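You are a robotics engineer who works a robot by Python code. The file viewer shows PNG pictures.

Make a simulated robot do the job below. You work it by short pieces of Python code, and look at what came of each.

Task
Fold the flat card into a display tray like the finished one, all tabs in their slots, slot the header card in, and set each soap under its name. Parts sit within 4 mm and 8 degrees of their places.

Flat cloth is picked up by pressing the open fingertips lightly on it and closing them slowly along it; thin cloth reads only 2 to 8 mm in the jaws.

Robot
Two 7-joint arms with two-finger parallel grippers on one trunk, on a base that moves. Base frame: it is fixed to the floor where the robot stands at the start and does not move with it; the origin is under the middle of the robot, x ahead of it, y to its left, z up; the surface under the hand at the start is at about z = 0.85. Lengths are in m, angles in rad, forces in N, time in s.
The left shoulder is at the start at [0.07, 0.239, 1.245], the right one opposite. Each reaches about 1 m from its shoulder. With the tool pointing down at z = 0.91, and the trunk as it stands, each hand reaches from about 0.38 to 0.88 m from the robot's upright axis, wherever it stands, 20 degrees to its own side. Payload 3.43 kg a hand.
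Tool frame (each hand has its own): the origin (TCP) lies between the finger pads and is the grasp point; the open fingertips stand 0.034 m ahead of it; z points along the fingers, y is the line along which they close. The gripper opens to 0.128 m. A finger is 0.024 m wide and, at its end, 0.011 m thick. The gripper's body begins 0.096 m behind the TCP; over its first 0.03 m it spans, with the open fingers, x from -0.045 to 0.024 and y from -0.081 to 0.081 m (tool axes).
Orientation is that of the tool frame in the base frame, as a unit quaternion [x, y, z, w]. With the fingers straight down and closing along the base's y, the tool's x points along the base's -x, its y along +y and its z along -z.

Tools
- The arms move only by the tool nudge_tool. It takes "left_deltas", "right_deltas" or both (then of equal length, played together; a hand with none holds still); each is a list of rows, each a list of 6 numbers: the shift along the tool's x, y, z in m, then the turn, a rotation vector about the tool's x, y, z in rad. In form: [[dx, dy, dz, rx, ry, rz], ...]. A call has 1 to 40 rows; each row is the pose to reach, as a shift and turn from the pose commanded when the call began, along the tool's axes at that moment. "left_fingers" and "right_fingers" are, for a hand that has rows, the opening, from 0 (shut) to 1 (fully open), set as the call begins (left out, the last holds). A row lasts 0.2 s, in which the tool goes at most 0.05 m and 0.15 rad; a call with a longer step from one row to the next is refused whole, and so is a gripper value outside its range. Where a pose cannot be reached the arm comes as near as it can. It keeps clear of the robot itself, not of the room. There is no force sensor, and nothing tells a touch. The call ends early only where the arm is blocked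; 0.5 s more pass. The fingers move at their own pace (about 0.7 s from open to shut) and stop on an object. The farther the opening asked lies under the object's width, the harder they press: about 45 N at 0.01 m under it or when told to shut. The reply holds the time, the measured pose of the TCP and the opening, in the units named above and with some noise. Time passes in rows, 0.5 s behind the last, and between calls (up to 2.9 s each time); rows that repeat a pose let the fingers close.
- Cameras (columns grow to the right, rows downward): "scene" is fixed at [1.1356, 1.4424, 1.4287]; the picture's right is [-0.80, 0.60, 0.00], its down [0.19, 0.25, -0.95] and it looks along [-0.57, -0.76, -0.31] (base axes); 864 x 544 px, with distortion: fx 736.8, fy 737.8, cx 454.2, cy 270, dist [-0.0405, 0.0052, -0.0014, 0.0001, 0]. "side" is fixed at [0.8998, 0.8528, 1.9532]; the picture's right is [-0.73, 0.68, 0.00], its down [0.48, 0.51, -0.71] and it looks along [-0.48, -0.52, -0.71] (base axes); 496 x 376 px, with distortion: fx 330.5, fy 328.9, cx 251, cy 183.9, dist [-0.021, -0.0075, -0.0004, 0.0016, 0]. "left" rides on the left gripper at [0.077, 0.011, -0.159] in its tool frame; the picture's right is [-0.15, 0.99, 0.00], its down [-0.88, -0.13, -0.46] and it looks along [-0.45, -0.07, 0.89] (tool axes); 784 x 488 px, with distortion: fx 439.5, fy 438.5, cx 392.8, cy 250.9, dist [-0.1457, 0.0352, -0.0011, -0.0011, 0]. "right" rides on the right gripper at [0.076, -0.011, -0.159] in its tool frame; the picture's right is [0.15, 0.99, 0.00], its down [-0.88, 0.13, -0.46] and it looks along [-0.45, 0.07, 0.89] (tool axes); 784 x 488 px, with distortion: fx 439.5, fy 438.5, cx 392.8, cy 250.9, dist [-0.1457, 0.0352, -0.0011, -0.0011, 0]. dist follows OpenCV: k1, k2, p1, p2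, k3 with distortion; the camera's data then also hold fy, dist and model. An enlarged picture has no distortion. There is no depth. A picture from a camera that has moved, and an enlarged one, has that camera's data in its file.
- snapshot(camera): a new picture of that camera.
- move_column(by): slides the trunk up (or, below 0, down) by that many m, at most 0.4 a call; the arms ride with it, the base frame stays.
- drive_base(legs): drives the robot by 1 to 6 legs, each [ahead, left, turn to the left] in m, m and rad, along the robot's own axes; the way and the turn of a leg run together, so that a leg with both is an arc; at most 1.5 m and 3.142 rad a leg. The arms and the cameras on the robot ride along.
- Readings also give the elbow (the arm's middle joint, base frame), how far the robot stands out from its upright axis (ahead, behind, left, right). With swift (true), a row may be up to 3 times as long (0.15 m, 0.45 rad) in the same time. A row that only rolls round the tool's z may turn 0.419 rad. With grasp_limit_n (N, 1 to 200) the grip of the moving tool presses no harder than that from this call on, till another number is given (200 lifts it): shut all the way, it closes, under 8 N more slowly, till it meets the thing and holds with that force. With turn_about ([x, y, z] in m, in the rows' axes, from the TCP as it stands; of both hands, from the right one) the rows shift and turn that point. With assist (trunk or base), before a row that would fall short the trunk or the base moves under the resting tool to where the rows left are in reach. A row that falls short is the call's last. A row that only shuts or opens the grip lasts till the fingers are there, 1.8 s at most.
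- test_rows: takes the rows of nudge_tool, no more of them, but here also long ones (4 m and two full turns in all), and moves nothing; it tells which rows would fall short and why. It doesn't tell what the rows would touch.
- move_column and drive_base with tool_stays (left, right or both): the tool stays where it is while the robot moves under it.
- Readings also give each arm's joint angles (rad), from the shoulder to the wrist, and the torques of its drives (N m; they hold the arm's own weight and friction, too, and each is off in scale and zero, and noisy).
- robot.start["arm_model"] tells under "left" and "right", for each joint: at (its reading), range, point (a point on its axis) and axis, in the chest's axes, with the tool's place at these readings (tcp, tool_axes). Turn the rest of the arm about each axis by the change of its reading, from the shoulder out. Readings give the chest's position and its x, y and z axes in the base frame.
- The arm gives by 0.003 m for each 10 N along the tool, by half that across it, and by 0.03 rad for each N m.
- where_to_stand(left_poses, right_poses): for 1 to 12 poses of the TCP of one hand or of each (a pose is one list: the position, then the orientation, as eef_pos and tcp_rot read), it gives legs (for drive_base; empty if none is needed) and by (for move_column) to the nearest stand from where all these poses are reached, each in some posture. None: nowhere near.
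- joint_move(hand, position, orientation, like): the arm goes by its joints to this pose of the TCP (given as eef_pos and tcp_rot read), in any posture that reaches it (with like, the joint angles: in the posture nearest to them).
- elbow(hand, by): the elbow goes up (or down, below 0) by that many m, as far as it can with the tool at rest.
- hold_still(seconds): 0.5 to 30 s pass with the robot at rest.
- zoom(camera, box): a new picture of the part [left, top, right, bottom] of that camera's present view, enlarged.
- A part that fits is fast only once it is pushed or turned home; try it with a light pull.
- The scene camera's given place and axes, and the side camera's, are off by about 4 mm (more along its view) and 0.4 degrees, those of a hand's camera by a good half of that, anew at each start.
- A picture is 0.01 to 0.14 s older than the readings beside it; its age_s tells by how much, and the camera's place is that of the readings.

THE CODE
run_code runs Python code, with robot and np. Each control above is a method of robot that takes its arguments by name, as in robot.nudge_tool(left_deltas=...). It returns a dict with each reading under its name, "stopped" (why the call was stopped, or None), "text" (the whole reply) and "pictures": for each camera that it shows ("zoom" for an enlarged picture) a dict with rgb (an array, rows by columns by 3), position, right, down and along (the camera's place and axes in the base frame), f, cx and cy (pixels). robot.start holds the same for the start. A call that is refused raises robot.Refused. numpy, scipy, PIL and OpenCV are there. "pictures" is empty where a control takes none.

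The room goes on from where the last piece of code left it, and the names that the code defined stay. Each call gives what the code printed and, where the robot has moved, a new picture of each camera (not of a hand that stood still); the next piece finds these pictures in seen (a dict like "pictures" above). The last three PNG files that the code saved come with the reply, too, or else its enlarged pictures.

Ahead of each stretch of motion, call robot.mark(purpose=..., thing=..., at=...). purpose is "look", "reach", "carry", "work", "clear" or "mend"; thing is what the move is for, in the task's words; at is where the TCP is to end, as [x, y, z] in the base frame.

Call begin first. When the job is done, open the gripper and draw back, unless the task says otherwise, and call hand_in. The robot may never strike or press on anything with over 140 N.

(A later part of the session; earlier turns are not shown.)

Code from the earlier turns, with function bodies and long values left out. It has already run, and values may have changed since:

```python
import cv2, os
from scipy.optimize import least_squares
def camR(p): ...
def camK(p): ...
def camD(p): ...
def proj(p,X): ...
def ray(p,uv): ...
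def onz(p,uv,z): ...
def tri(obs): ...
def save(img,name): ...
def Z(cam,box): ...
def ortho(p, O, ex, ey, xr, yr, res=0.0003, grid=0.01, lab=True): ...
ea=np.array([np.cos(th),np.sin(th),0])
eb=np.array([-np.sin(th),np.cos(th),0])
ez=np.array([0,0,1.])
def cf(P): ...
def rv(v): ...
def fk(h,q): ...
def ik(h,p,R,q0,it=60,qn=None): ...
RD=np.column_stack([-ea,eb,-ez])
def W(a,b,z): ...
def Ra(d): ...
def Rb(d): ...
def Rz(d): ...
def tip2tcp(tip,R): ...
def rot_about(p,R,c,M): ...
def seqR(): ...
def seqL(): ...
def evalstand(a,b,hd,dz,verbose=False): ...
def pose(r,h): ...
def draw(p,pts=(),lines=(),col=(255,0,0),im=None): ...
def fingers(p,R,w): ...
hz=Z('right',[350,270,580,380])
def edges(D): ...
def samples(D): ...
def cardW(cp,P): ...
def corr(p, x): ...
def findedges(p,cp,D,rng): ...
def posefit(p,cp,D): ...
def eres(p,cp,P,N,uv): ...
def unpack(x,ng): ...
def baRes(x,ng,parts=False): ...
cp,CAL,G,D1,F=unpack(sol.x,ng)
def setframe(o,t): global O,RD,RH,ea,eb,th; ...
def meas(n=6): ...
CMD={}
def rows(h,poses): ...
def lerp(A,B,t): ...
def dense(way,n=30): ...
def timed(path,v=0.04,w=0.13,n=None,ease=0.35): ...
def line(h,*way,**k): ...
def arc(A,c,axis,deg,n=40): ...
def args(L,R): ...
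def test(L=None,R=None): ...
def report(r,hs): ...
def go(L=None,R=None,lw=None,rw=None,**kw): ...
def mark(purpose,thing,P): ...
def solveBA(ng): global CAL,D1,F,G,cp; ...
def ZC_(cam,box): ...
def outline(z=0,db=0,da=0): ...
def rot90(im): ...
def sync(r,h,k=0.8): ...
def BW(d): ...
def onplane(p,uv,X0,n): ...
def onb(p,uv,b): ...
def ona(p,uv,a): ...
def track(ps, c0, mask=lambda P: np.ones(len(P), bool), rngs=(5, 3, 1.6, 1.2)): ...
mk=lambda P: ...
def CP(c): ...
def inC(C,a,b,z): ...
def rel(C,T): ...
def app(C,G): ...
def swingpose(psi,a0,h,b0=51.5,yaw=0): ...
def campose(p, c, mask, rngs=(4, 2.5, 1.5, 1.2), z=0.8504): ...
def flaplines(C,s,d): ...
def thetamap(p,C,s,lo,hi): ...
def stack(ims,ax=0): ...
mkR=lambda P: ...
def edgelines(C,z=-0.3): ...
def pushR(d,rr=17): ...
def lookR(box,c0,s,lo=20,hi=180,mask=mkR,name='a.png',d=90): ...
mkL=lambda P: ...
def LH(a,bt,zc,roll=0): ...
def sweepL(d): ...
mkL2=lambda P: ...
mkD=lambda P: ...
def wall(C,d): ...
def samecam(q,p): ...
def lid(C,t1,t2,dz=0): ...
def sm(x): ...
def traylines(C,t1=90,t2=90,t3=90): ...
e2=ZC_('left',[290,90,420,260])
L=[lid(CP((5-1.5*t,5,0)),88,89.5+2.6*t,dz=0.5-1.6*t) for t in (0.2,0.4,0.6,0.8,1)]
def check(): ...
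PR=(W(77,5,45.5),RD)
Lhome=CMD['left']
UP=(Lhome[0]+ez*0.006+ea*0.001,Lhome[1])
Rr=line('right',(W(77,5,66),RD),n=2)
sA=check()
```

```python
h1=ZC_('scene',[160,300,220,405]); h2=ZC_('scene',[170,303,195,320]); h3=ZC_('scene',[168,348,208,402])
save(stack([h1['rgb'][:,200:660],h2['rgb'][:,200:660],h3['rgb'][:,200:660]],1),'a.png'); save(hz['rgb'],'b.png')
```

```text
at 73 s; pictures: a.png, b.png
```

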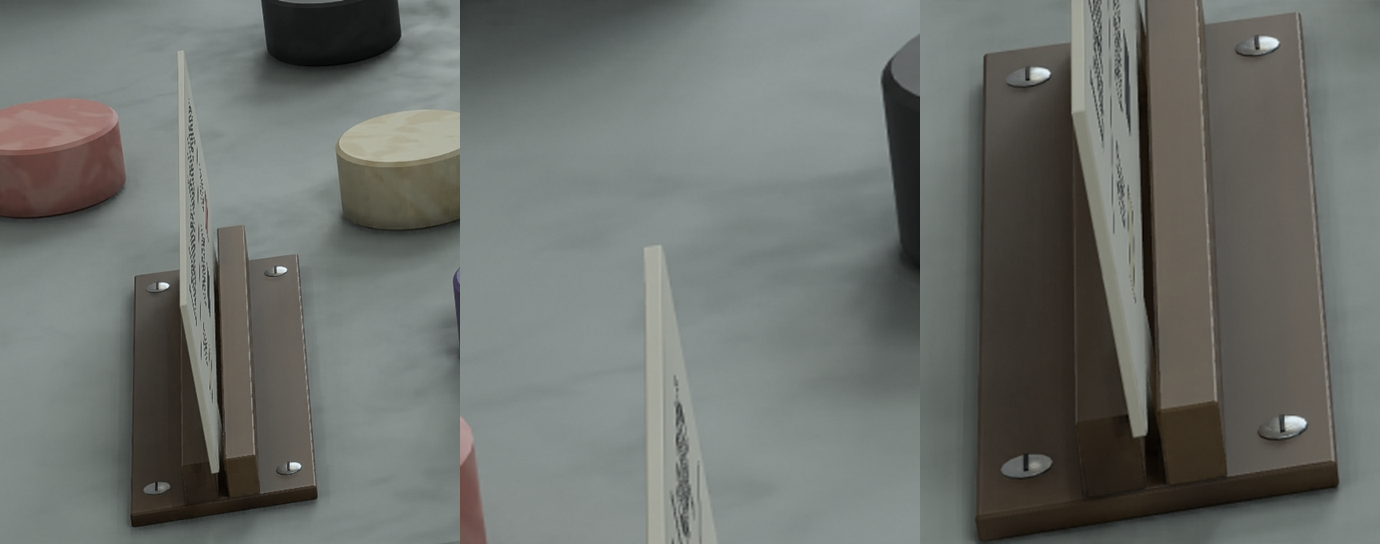

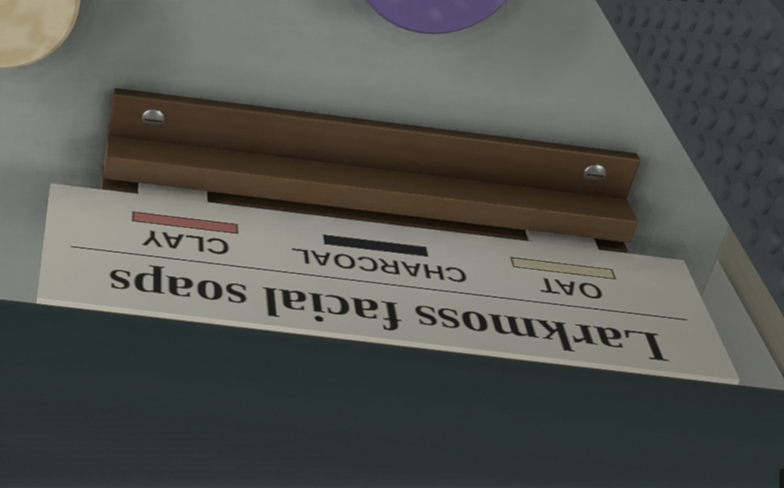

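```python
hzc=corr(corr(hz,CAL['right']),G[2])
HO=[(hzc,(-1,1),(37,298)),(hzc,(1,1),(737,378)),(hzc,(-1,0),(49,183)),(hzc,(1,0),(685,259)),
    (h2,(-1,1),(661-460+200,246)),(h3,(1,1),(1085-920+200,110)),(h3,(1,0),(1147-920+200,435))]
def hpose(x):
    Rh=Rz(x[3])@Rb(x[4])@Ra(x[5]); return W(*x[:3]),Rh
def hres(x):
    Hc=hpose(x); return np.concatenate([proj(p,inC(Hc,-1,s*x[6],t*x[7]))-uv for p,(s,t),uv in HO]+[[x[5]*5]])
s_=least_squares(hres,[262,25,28,0,6,0,113,64]); hx=s_.x; print(hx,s_.fun.round(1))
Hc=hpose(hx)
for uv in [(139,183),(139,196),(207,203),(527,240),(597,249)]:
    X=onplane(hzc,uv,inC(Hc,-1,0,0),Hc[1]@ea); d=Hc[1].T@(X-Hc[0]); print(uv,round(d@eb*1000,1),round(d[2]*1000,1))
print('top centre',cf(inC(Hc,0,0,hx[7])))
for uv in [(1160-720,410),(1217-720,402),(1165-720,483),(1075-720,420),(1085-720,495)]: print(uv,onb(h3,uv,hx[1]+93))
```

```text
[270.0932  -5.0612  21.7     -0.0539   2.9474  -0.0389 113.1779  57.7738] [-0.3 -1.2  1.9  0.2  0.7 -0.5 -1.9 -0.1 -0.5 -0.2  0.   0.4 -0.1 -0.5 -0.2]
(139, 183) -82.1 -5.8
(139, 196) -81.9 1.5
(207, 203) -58.1 0.8
(527, 240) 56.3 -0.0
(597, 249) 81.7 0.3
top centre [273.0639  -5.0247  79.3974]
(440, 410) [267.538   87.9388  15.8852]
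(497, 402) [258.7094  87.9388  15.7761]
(445, 483) [268.1959  87.9388   2.6662]
(355, 420) [280.5869  87.9388  16.3903]
(365, 495) [280.5693  87.9388   2.725 ]
at 73 s; pictures: none, as the robot has not moved
```

```python
DN=(UP[0]-ez*0.0052,UP[1])
mark('carry','tray',DN)
r=go([lerp(UP,DN,0.6),DN])
sync(r,'right',0.8)
RG=Rz(-90)@RD
HH=(W(270,-5,124),RG)
L=[DN]+timed(dense([DN,(DN[0]+eb*0.030+ez*0.002,DN[1])]),n=4)
Rr=timed(dense([CMD['right'],(W(105,3,100),Rz(-15)@RD),(W(190,-1,134),Rz(-52)@RD),(W(250,-4,134),Rz(-82)@RD),HH]))
test(L,Rr)
mark('reach','header card',HH)
r=go(L,Rr,lw=6,rw=30)
p=ZC_('right',[300,0,520,330]); s1=ZC_('scene',[275,320,365,395])
def hlines(Hc): return [[inC(Hc,o,b,z) for b,z in [(-113.2,0),(-113.2,57.8),(113.2,57.8),(113.2,0),(82,0),(82,-18.5),(57.5,-18.5),(57.5,0),(-57.5,0),(-57.5,-18.5),(-82,-18.5),(-82,0),(-113.2,0)]] for o in (-1,1)]
save(stack([draw(p,lines=hlines(Hc)),s1['rgb']],1),'a.png')
```

```text
left tcp [ 76.1 146.2  16.7] err mm [ 1.4 -0.3 -0.1] rot err deg [ 0.05  0.18 -0.08] w 0.0006 q [0.572, 0.935, -0.791, 1.766, -0.536, 0.96, -0.002] tq [11.6, 8.69, 10.62, 2.86, 0.13, 0.22, -0.07]
every row is in reach
left tcp [ 76.4 178.2  19. ] err mm [1.8 1.7 0.2] rot err deg [-0.04  0.17 -0.07] w 0.006 q [0.552, 0.974, -0.759, 1.733, -0.497, 1.025, -0.031] tq [12.73, 9.64, 11.27, 3.86, 0.69, 0.11, -0.17]
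right tcp [268.9  -3.6 124.2] err mm [-1.1  1.4  0.2] rot err deg [-0.28  0.2   0.19] w 0.0301 q [1.717, 0.051, -1.532, 0.962, -1.48, 1.695, -0.658] tq [25.7, 1.52, 6.51, 0.64, -0.29, -0.35, 0.12]
at 77 s; pictures: scene, right, left, side, a.png
```

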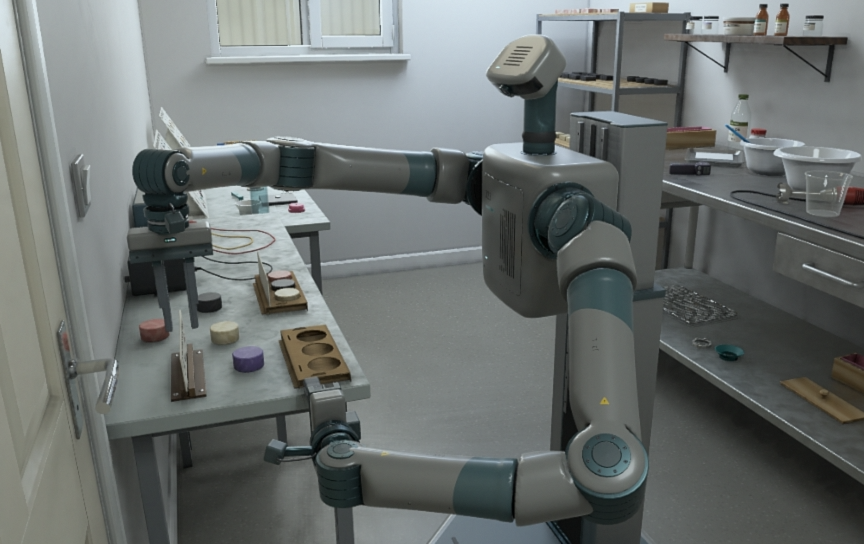

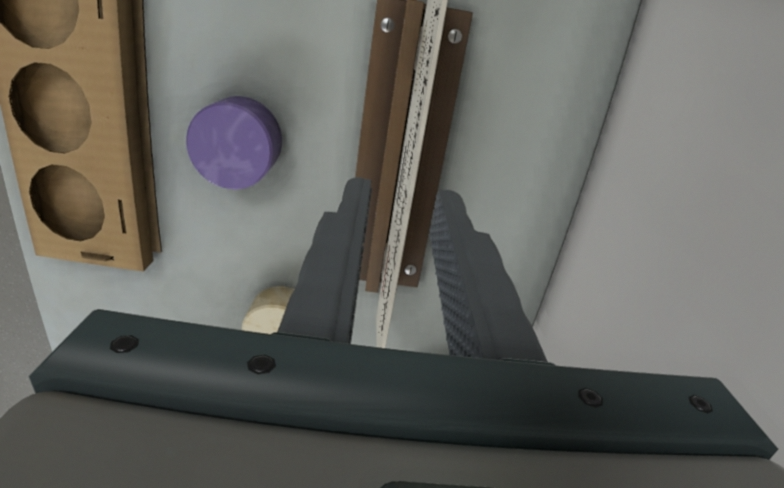

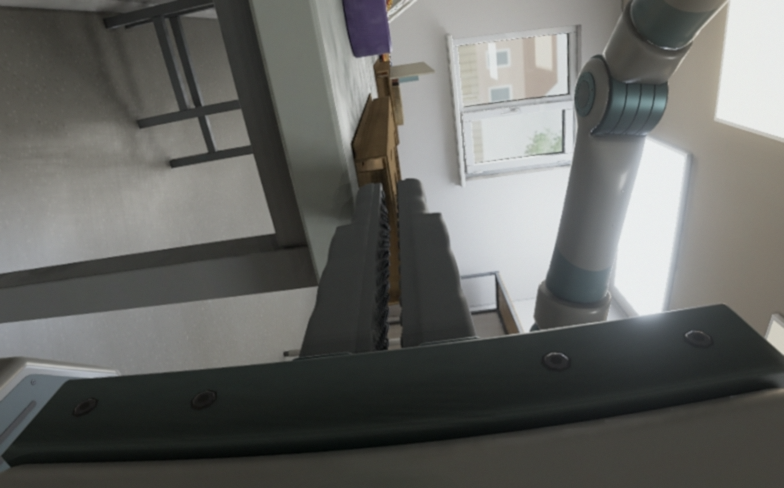

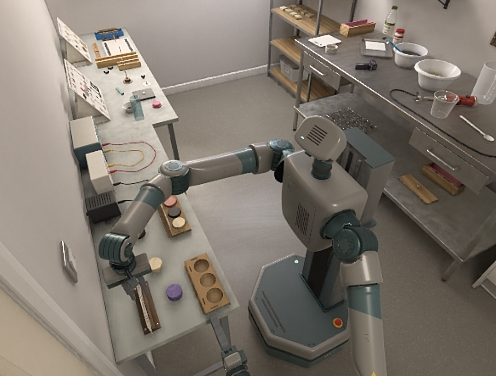

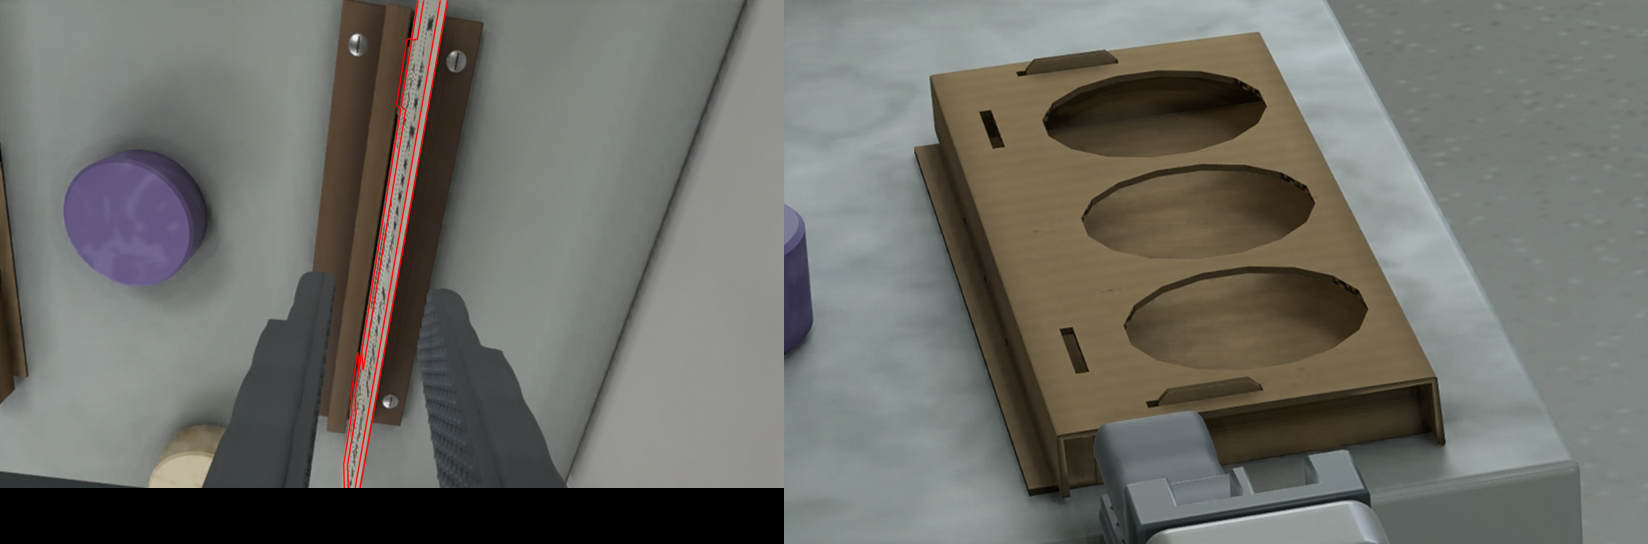

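```python
rH=r; pT=ZC_('right',[0,0,180,290]); sT=s1
sync(r,'right',0.6)
HG=(W(270.2,-5,84),RG)
mark('reach','header card',HG)
r=go(R=line('right',HG,v=0.02))
r=go(R=[HG]*2,rw=0,grasp_limit_n=200); rG=r
s1=ZC_('scene',[150,295,230,405]); save(s1['rgb'],'a.png')
```

```text
right tcp [274.5  -4.8  83.6] err mm [ 4.3  0.2 -0.4] rot err deg [ 0.   -0.   -0.22] w 0.0301 q [1.665, 0.061, -1.552, 0.979, -1.508, 1.641, -0.651] tq [25.03, 1.85, 6.2, 1.4, -0.43, -0.4, 0.29]
right tcp [271.9  -5.7  83.9] err mm [ 1.7 -0.7 -0.1] rot err deg [0.04 0.83 0.03] w 0.001 q [1.663, 0.056, -1.55, 0.965, -1.499, 1.651, -0.66] tq [25.8, 2.12, 6.94, -0.52, -1.79, -1.68, 0.12]
at 79 s; pictures: scene, right, side, a.png
```

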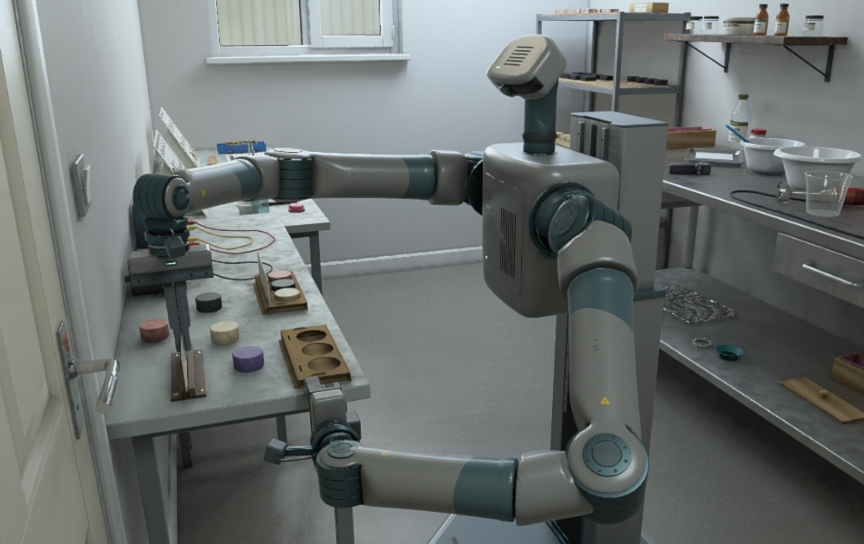

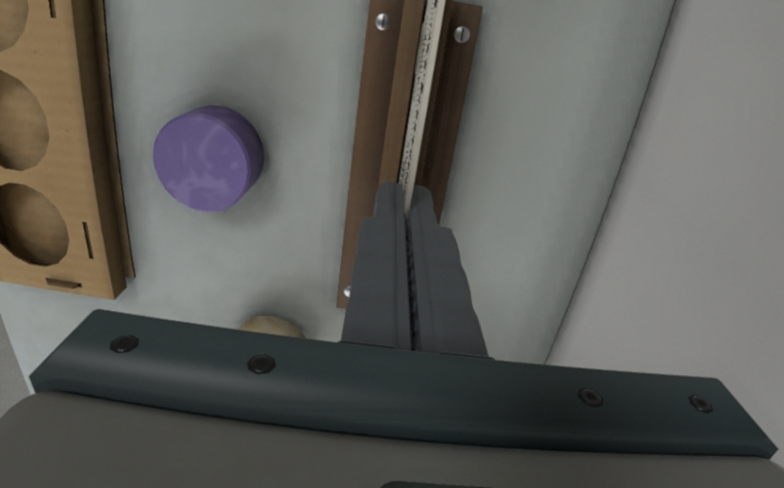

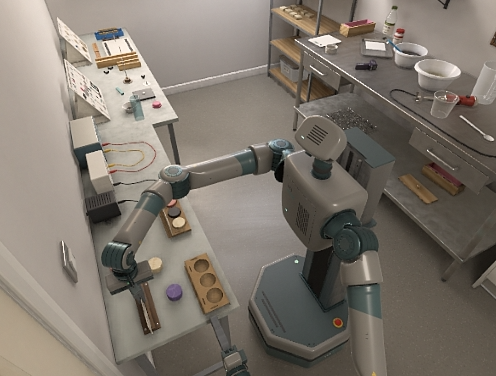

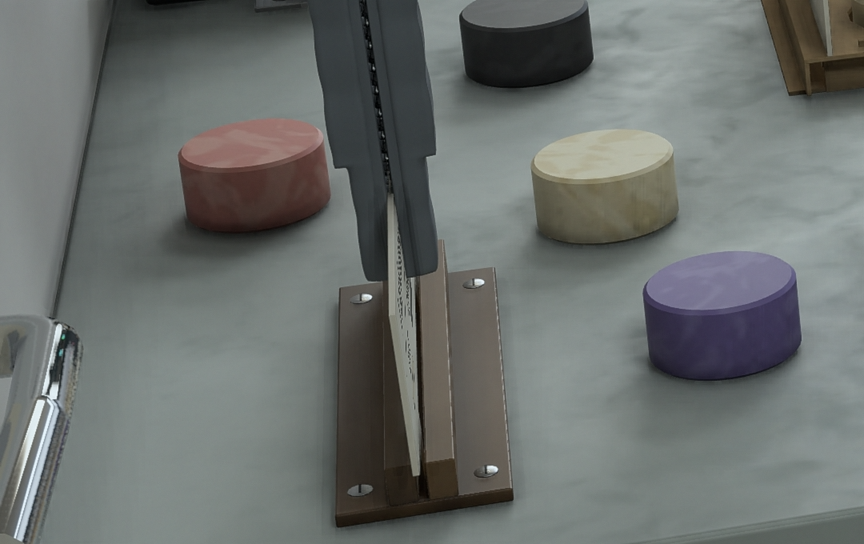

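```python
o1=ortho(pT,W(0,0,17.0),-eb,ea,(-0.13,0.13),(-0.01,0.11),res=0.0002)
o2=ortho(sT,W(0,0,17.0),-eb,ea,(-0.13,0.13),(-0.01,0.11),res=0.0002)
save(stack([o1,o2]),'a.png')
```

```text
at 79 s; pictures: a.png
```

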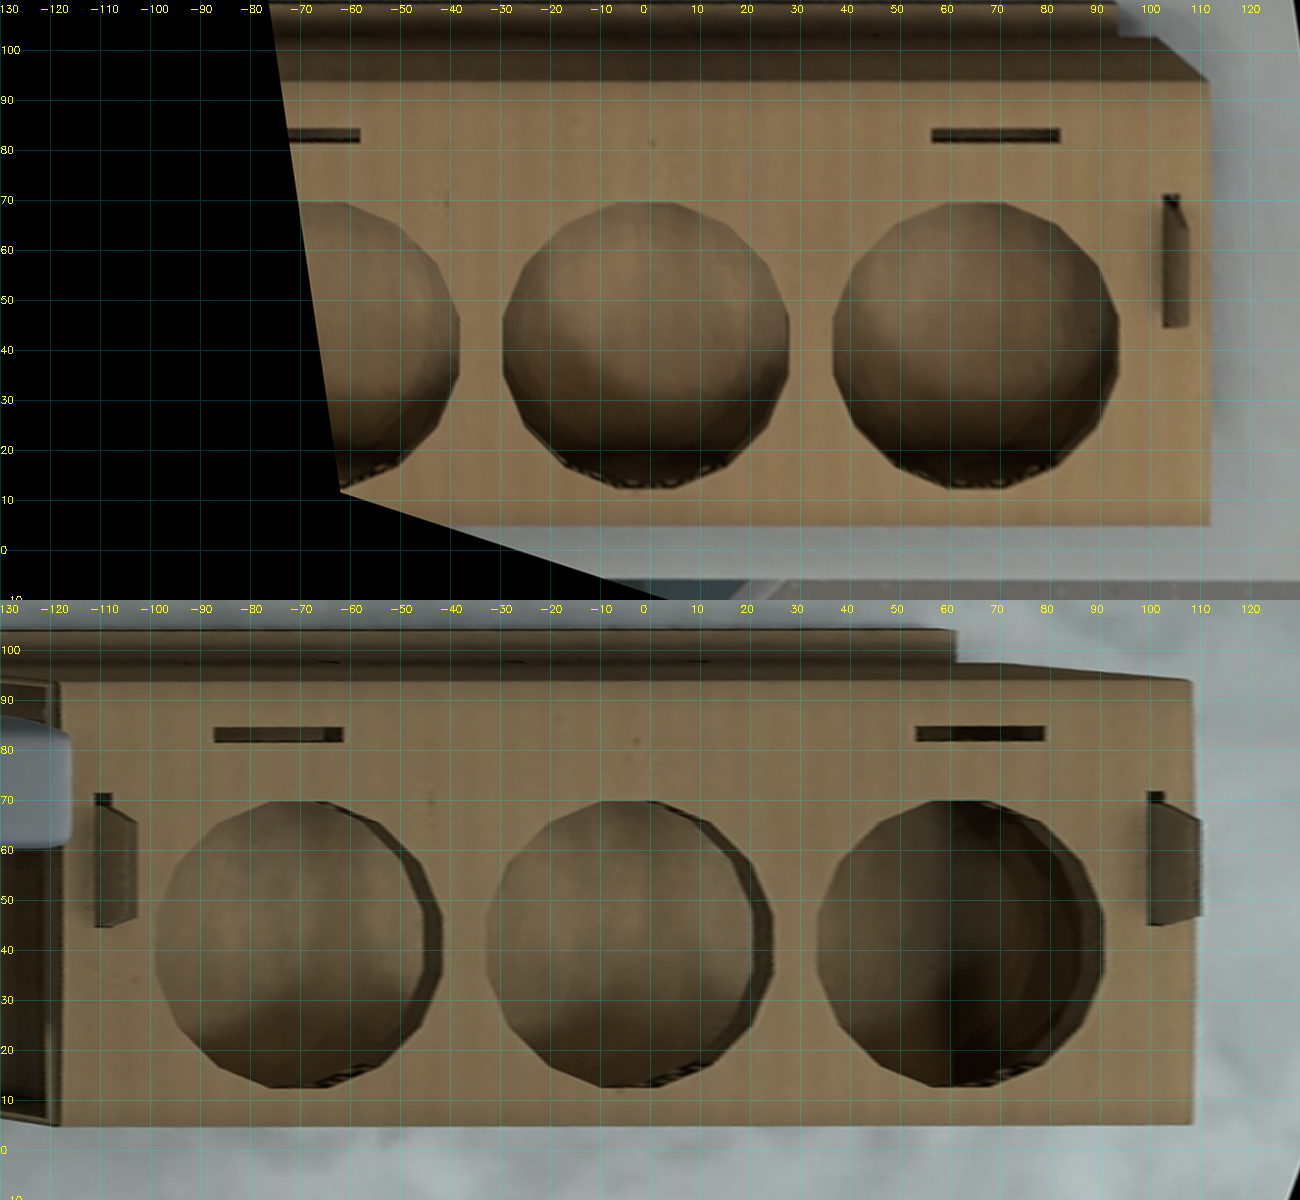

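```python
CMD['right']=(CMD['right'][0]+ea*0.004,CMD['right'][1])   # the free arm stood 4 mm farther back than commanded
HV=(W(83,2.5,106),RG)
Rr=[(W(270.3,-5,88),RG),(W(270,-5,97),RG)]
Rr+=timed(dense([Rr[-1],(W(269,-5,112),RG),(W(255,-4,124),RG),(W(115,1.5,124),RG),(W(88,2.3,116),RG),HV]),v=0.028)
mark('carry','header card',HV)
r=go(R=Rr)
def hcheck():
    global pa,s1,e2,sl
    pa=ZC_('right',[370,0,480,110]); s1=ZC_('scene',[278,318,328,385]); e2=ZC_('left',[340,70,470,190]); sl=ZC_('side',[180,245,240,315])
    save(stack([stack([pa['rgb'],s1['rgb']],1),stack([rot90(e2['rgb'])[::-1,::-1][100:700],cv2.resize(sl['rgb'],None,fx=1.6,fy=1.6)],1)]),'a.png')
hcheck()
```

```text
right tcp [ 79.9   3.7 105.2] err mm [-3.1  1.2 -0.8] rot err deg [-0.07 -0.09 -0.22] w 0.001 q [1.728, 0.244, -1.525, 1.77, -1.408, 1.62, -0.037] tq [20.31, 1.63, 8.97, -0.03, -0.17, -0.42, 0.07]
at 82 s; pictures: scene, right, side, a.png
```

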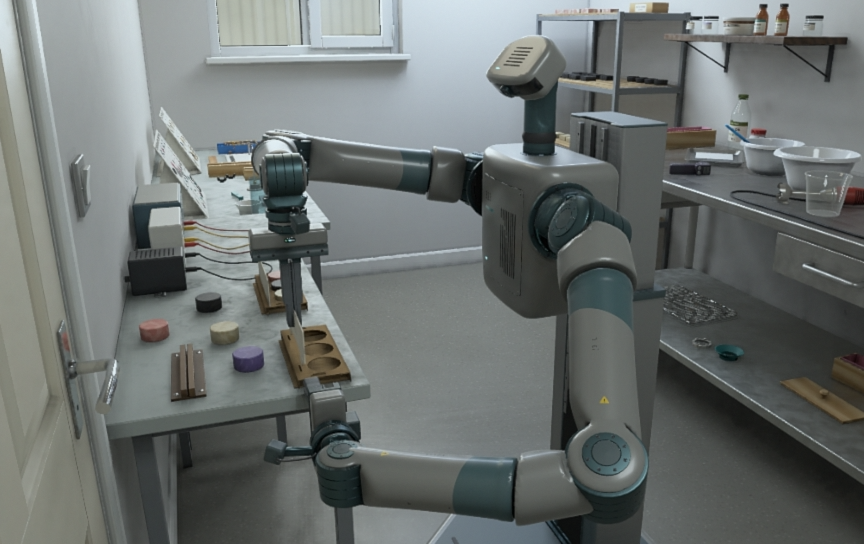

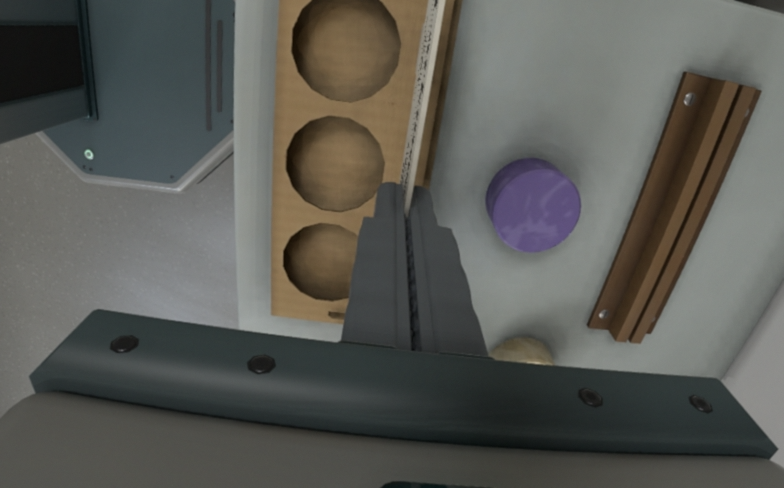

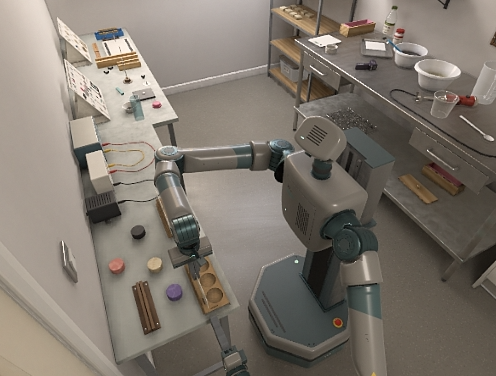

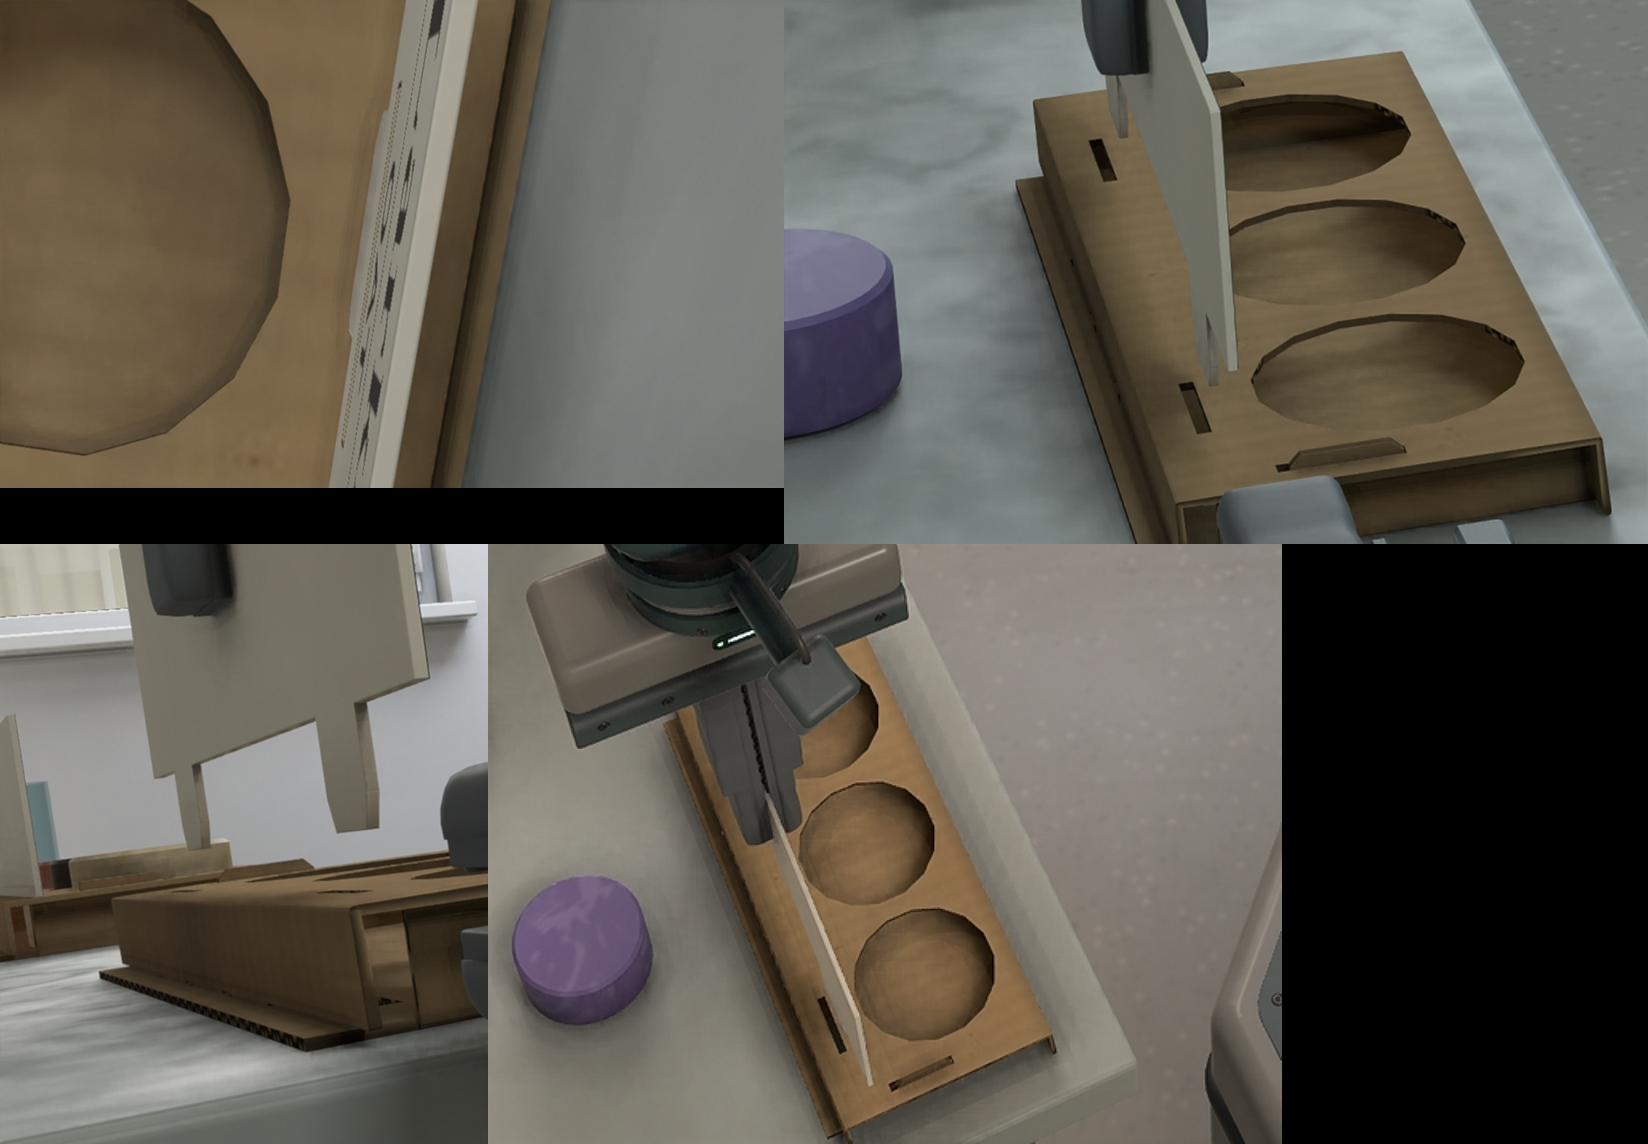

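```python
sN=ZC_('scene',[294,358,312,376]); sFar=ZC_('scene',[283,327,301,345]); eN=ZC_('left',[380,95,440,175]); 
save(stack([stack([sN['rgb'],sFar['rgb']],1),eN['rgb']]),'a.png'); print(eN['f'],sN['f'])
```

```text
2590.7 10870.0
at 82 s; pictures: a.png
```

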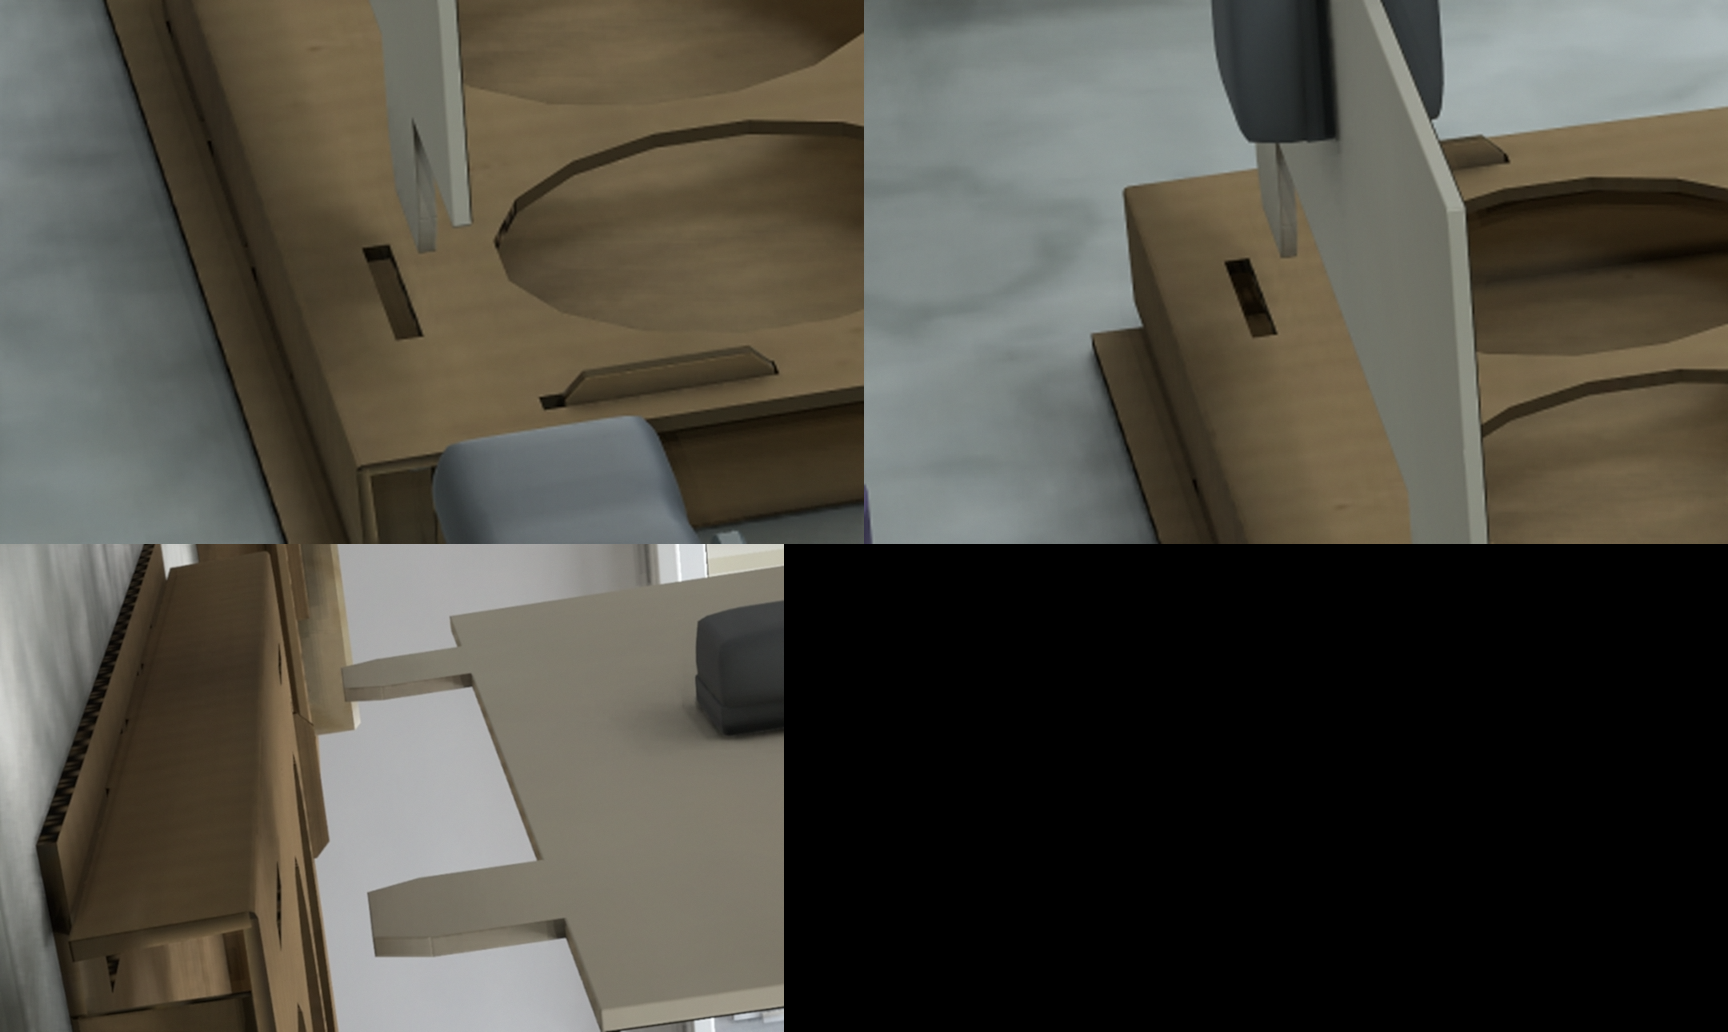

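```python
T0=(W(83,3,17.0),np.eye(3))
TO=[('s',sN,(1.55,57.4,0),(363,248)),('s',sN,(-1.55,57.4,0),(389,245)),('s',sN,(1.55,83.2,0),(396,339)),('s',sN,(-1.55,83.2,0),(423,336)),('s',sN,(10.9,113.25,0),(356,468)),
    ('s',sFar,(1.55,-83.2,0),(361,262)),('s',sFar,(-1.55,-83.2,0),(385,259)),('s',sFar,(1.55,-57.4,0),(389,337)),('s',sFar,(-1.55,-57.4,0),(413,334)),('s',sFar,(10.9,-113.25,0),(259,187)),
    ('l',eN,(10.9,113.25,0),(256,367)),('l',eN,(10.9,-113.25,0),(271,7)),('l',eN,(10.5,113.25,-16.5),(71,396)),('l',eN,(10.5,-113.25,-16.5),(171,25)),('l',eN,(1.55,57.4,0),(277,318)),('l',eN,(-1.55,83.2,0),(281,404))]
def HP(d):
    t,tl,tw,rw_=d  # half thickness, tab length, tip half width, root half width
    return [('s',sN,(t,70.3+tw,-tl),(418,252)),('s',sN,(-t,70.3+tw,-tl),(435,250)),('s',sN,(t,113.2,0),(454,226)),('s',sN,(-t,113.2,0),(471,224)),('s',sFar,(t,113.2,57.8),(585,212)),('s',sFar,(-t,113.2,57.8),(601,210)),
     ('s',sFar,(t,-70.3+tw,-tl),(417,258)),('s',sFar,(-t,-70.3+tw,-tl),(432,256)),('s',sN,(t,70.3+rw_,0),(413,120)),
     ('l',eN,(t,70.3-tw,-tl),(368,349)),('l',eN,(t,70.3+tw,-tl),(375,394)),('l',eN,(-t,70.3+tw,-tl),(375,412)),('l',eN,(t,70.3-rw_,0),(540,316)),('l',eN,(t,70.3+rw_,0),(566,374)),('l',eN,(-t,70.3+rw_,0),(566,393)),
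     ('l',eN,(t,-70.3-tw,-tl),(342,125)),('l',eN,(t,-70.3+tw,-tl),(344,143)),('l',eN,(-t,-70.3+tw,-tl),(344,157)),('l',eN,(t,-70.3-rw_,0),(459,103)),('l',eN,(t,-70.3+rw_,0),(471,130)),('l',eN,(-t,-70.3+rw_,0),(472,143)),
     ('l',eN,(t,-113.2,0),(451,72)),('l',eN,(t,113.2,0),(602,466)),('l',eN,(-t,113.2,0),(608,486))]
def jres(x):
    cam={'s':x[10:16],'l':x[16:22]}; Hc=(inC(T0,*x[:3]),Rz(x[3])@Rb(x[4])@Ra(x[5]))
    e=[proj(corr(p,cam[k]/1000),inC(T0,*X))-uv for k,p,X,uv in TO]+[proj(corr(p,cam[k]/1000),inC(Hc,*X))-uv for k,p,X,uv in HP(x[6:10])]
    return np.r_[np.concatenate(e)/1.2,x[10:16]/3,x[16:19]/3,x[19:22]/5]
s_=least_squares(jres,np.r_[-3.5,0,26,0,0,0,1,18.5,9,12,np.zeros(12)],loss='soft_l1'); jx=s_.x
print('pose',jx[:6],'dims',jx[6:10],'cams',jx[10:]); print(np.sqrt(np.diag(np.linalg.inv(s_.jac.T@s_.jac)))[:10]); print(s_.fun.round(1))
Hc=(inC(T0,*jx[:3]),Rz(jx[3])@Rb(jx[4])@Ra(jx[5]))
for s in (1,-1): print('tip',s,cf(inC(Hc,0,s*70.3,-jx[7]))-cf(inC(T0,0,s*70.3,0)))
```

```text
pose [-3.6402  0.9832 27.7008 -0.38   -0.2351  0.0807] dims [ 0.9336 18.6261  8.7037 12.2603] cams [-1.2046 -1.3515 -2.5881 -0.5166  1.2778  0.7129 -0.7611  0.5507 -1.9768 -3.1578 -0.3593  1.4229]
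[0.1097 0.4457 0.188  0.0425 0.1704 0.0494 0.035  0.1238 0.2777 0.2941]
[-0.1  0.7  0.2 -0.   0.5  1.   0.4  0.1 -1.3 -3.6  0.2 -0.1  0.3 -0.4  0.1  0.4  0.6  0.1 -0.9 -0.6  2.7 -2.6 -0.5 -0.1 -1.2  0.6 -0.   0.1 -0.1 -2.5  0.1
  4.9  0.6  0.2 -0.1 -0.  -0.2  0.6 -0.5  0.3 -0.4 -0.2  0.3 -0.3 -0.1  0.3 -0.2  0.3  0.2 -1.6  0.6  0.5 -0.8 -0.9  1.2 -0.5  2.4  0.1 -0.2  1.   1.3  0.9
 -0.8 -0.5 -0.4  1.   1.   0.1  1.3 -0.4 -0.1 -0.4  0.3 -0.3 -1.7  0.6 -1.2 -0.5 -4.6  0.1 -0.4 -0.5 -0.9 -0.2  0.4  0.2 -0.3  0.2 -0.7 -0.6 -0.1  0.3]
tip 1 [-3.0978  1.0073  9.1739]
tip -1 [-4.0295  1.0105  8.9758]
at 82 s; pictures: none, as the robot has not moved
```

```python
scam=jx[10:16]/1000; lcam=jx[16:22]/1000
for uv in [(283,544),(190,262),(105,0)]: print('base rear edge rel. to slots',cf(onz(corr(sN,scam),uv,W(0,0,17-17.2)[2]))-[83,3,17])
tipc=inC(Hc,0,0,-jx[7]); pm,Rm=pose(r,'right'); tip_in_tool=Rm.T@(tipc-pm); print(tip_in_tool*1000)
def htip(): return CMD['right'][0]+CMD['right'][1]@tip_in_tool
def hmove(da,db,dz,yaw=0,pitch=0,roll=0):
    p,R=rot_about(CMD['right'][0],CMD['right'][1],htip(),Rz(yaw)@Rb(pitch)@Ra(roll)); return (p+(da*ea+db*eb+dz*ez)/1000,R)
T=hmove(3.5,-1.0,-6.5,0.38,1.7,-0.08)
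mark('carry','header card',T)
r=go(R=line('right',T,n=3))
def hlook():
    global sN,sFar,eN
    sN=ZC_('scene',[294,358,312,376]); sFar=ZC_('scene',[283,327,301,345]); eN=ZC_('left',[380,95,440,175])
    save(stack([stack([sN['rgb'],sFar['rgb']],1),eN['rgb']]),'a.png')
hlook()
```

```text
base rear edge rel. to slots [ 17.6414  96.1308 -17.2   ]
base rear edge rel. to slots [ 17.5271  17.4212 -17.2   ]
base rear edge rel. to slots [ 17.2394 -64.0077 -17.2   ]
[ 0.3995 -0.5899 79.1239]
right tcp [83.2  2.3 98.3] err mm [-5.6  0.7 -1.1] rot err deg [0.08 0.02 0.06] w 0.001 q [1.712, 0.246, -1.527, 1.738, -1.396, 1.625, -0.08] tq [21.86, 2.28, 9.1, 0.24, -0.09, -0.48, 0.08]
at 83 s; pictures: scene, right, side, a.png
```

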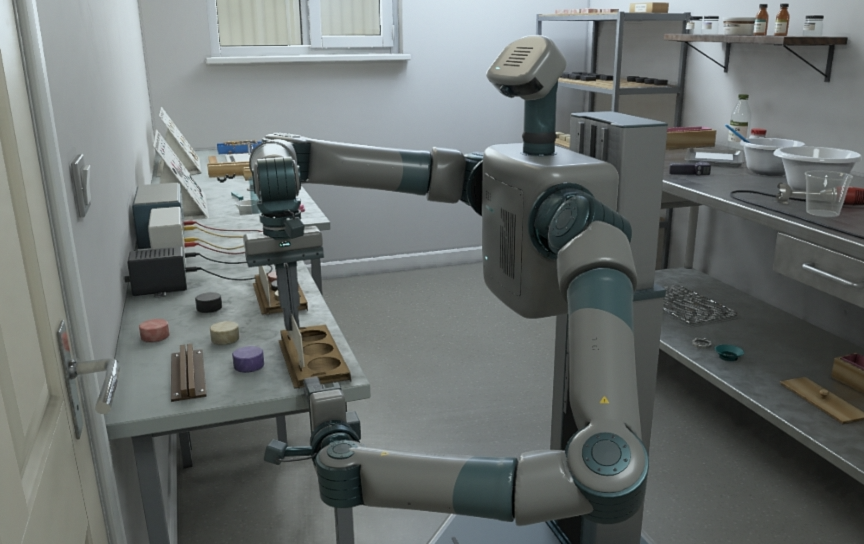

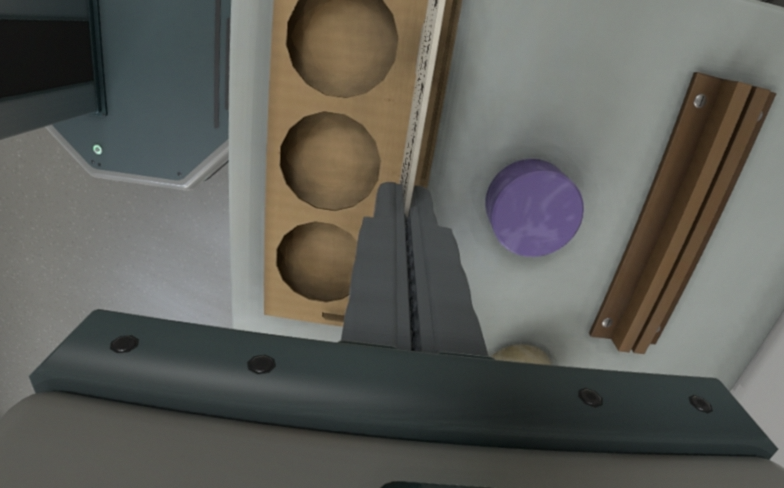

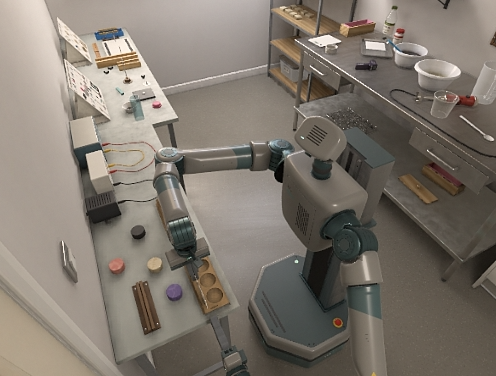

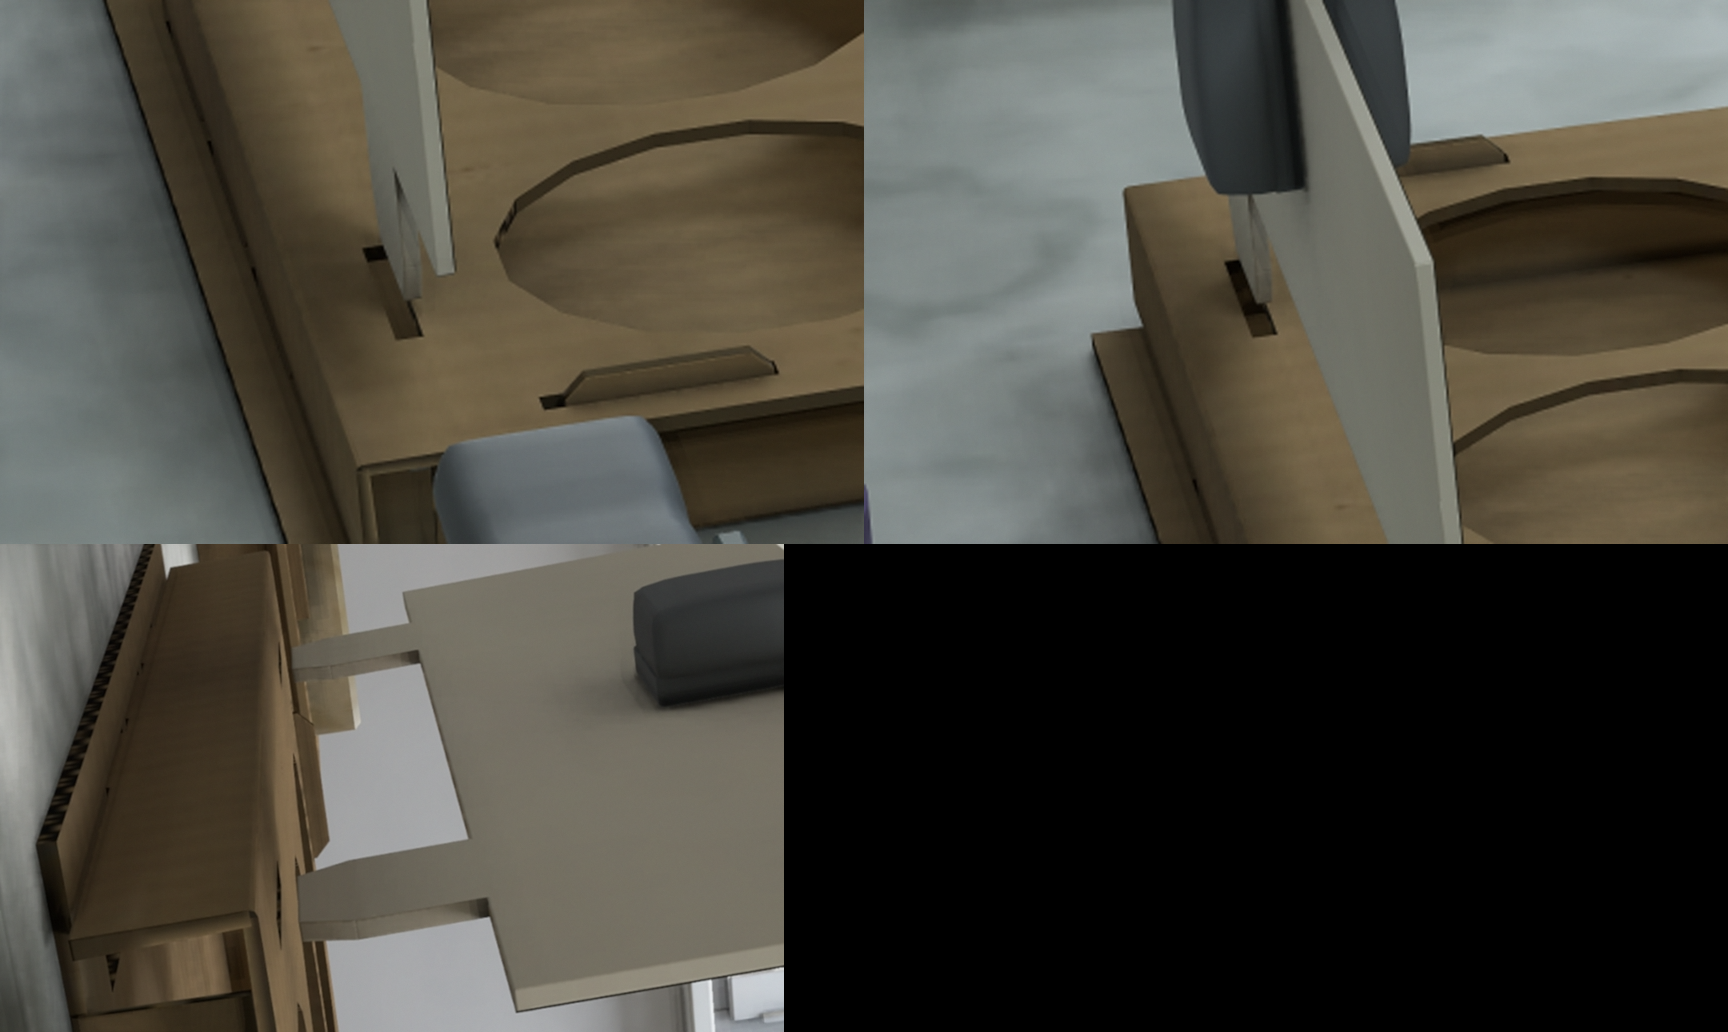

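```python
cN,cFar,cE=corr(TO[0][1],scam),corr(TO[5][1],scam),corr(TO[10][1],lcam)
t_,tl_,tw_,rw_=jx[6:10]
def hfit(obs,x0):
    def f(x):
        Hc=(inC(T0,*x[:3]),Rz(x[3])@Rb(x[4])@Ra(x[5])); return np.concatenate([proj(p,inC(Hc,*X))-uv for p,X,uv in obs])
    s=least_squares(f,x0,loss='soft_l1'); x=s.x; Hc=(inC(T0,*x[:3]),Rz(x[3])@Rb(x[4])@Ra(x[5])); print(x,s.fun.round(1))
    for k in (1,-1): print('tip',k,cf(inC(Hc,0,k*70.3,-tl_))-cf(inC(T0,0,k*70.3,0)))
    return x
t=t_
hx2=hfit([(cN,(t,70.3+tw_,-tl_),(404,300)),(cN,(-t,70.3+tw_,-tl_),(421,298)),(cN,(t,113.2,0),(438,275)),(cN,(-t,113.2,0),(455,273)),(cFar,(t,113.2,57.8),(553,266)),(cFar,(-t,113.2,57.8),(569,264)),
 (cFar,(t,-70.3+tw_,-tl_),(392,304)),(cFar,(-t,-70.3+tw_,-tl_),(407,302)),(cE,(t,70.3-tw_,-tl_),(298,333)),(cE,(t,70.3+tw_,-tl_),(301,378)),(cE,(-t,70.3+tw_,-tl_),(301,396)),(cE,(t,70.3-rw_,0),(470,295)),(cE,(t,70.3+rw_,0),(487,354)),(cE,(-t,70.3+rw_,0),(489,372)),
 (cE,(t,-70.3+rw_,0),(419,106)),(cE,(-t,-70.3+rw_,0),(420,119)),(cE,(t,-113.2,0),(403,48)),(cE,(t,113.2,0),(515,447)),(cE,(-t,113.2,0),(519,467))],[0,0,21,0,1.5,0])
```

```text
[-0.4366 -1.9801 20.616   0.2846  1.4211  0.048 ] [-0.3 -0.2 -1.2 -1.1 -1.1  1.1 -1.6  0.2 -0.5 -0.1  0.3 -0.8 -1.1  0.1 -1.4 -0.3  0.4  1.3 -1.4  0.3  1.8  0.5  1.   0.8  0.6  1.5  1.2  2.1 -0.6  0.2  0.3
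  0.3 -0.7  0.3 -2.2 -0.6 -3.4 -0.1]
tip 1 [-1.2463 -1.9677  2.0545]
tip -1 [-0.551  -1.9659  1.9367]
at 83 s; pictures: none, as the robot has not moved
```

```python
T=hmove(0.9,1.3,-0.9,-0.22,0,0)
mark('carry','header card',T)
r=go(R=[T]); hlook()
Hp=(inC(T0,0.46,0,19.6),Rb(1.42))
def hl(Hc): return [[inC(Hc,o,b,z) for b,z in [(-113.2,0),(-113.2,57.8),(113.2,57.8),(113.2,0),(82.6,0),(82.6,-13),(79,-tl_),(61.6,-tl_),(58,-13),(58,0),(-58,0),(-58,-13),(-61.6,-tl_),(-79,-tl_),(-82.6,-13),(-82.6,0),(-113.2,0)]] for o in (-t_,t_)]
def withimg(c,p): q=dict(c); q['rgb']=p['rgb']; return q
save(stack([stack([sN['rgb'],sFar['rgb']],1),stack([eN['rgb'],draw(withimg(cE,eN),lines=hl(Hp))],1)]),'a.png')
```

```text
right tcp [85.8  4.1 98. ] err mm [-3.9  1.2 -0.5] rot err deg [0.14 0.11 0.19] w 0.001 q [1.71, 0.243, -1.527, 1.733, -1.398, 1.623, -0.082] tq [20.6, 1.85, 8.16, 0.24, -0.36, -0.44, 0.07]
at 83 s; pictures: scene, side, a.png
```

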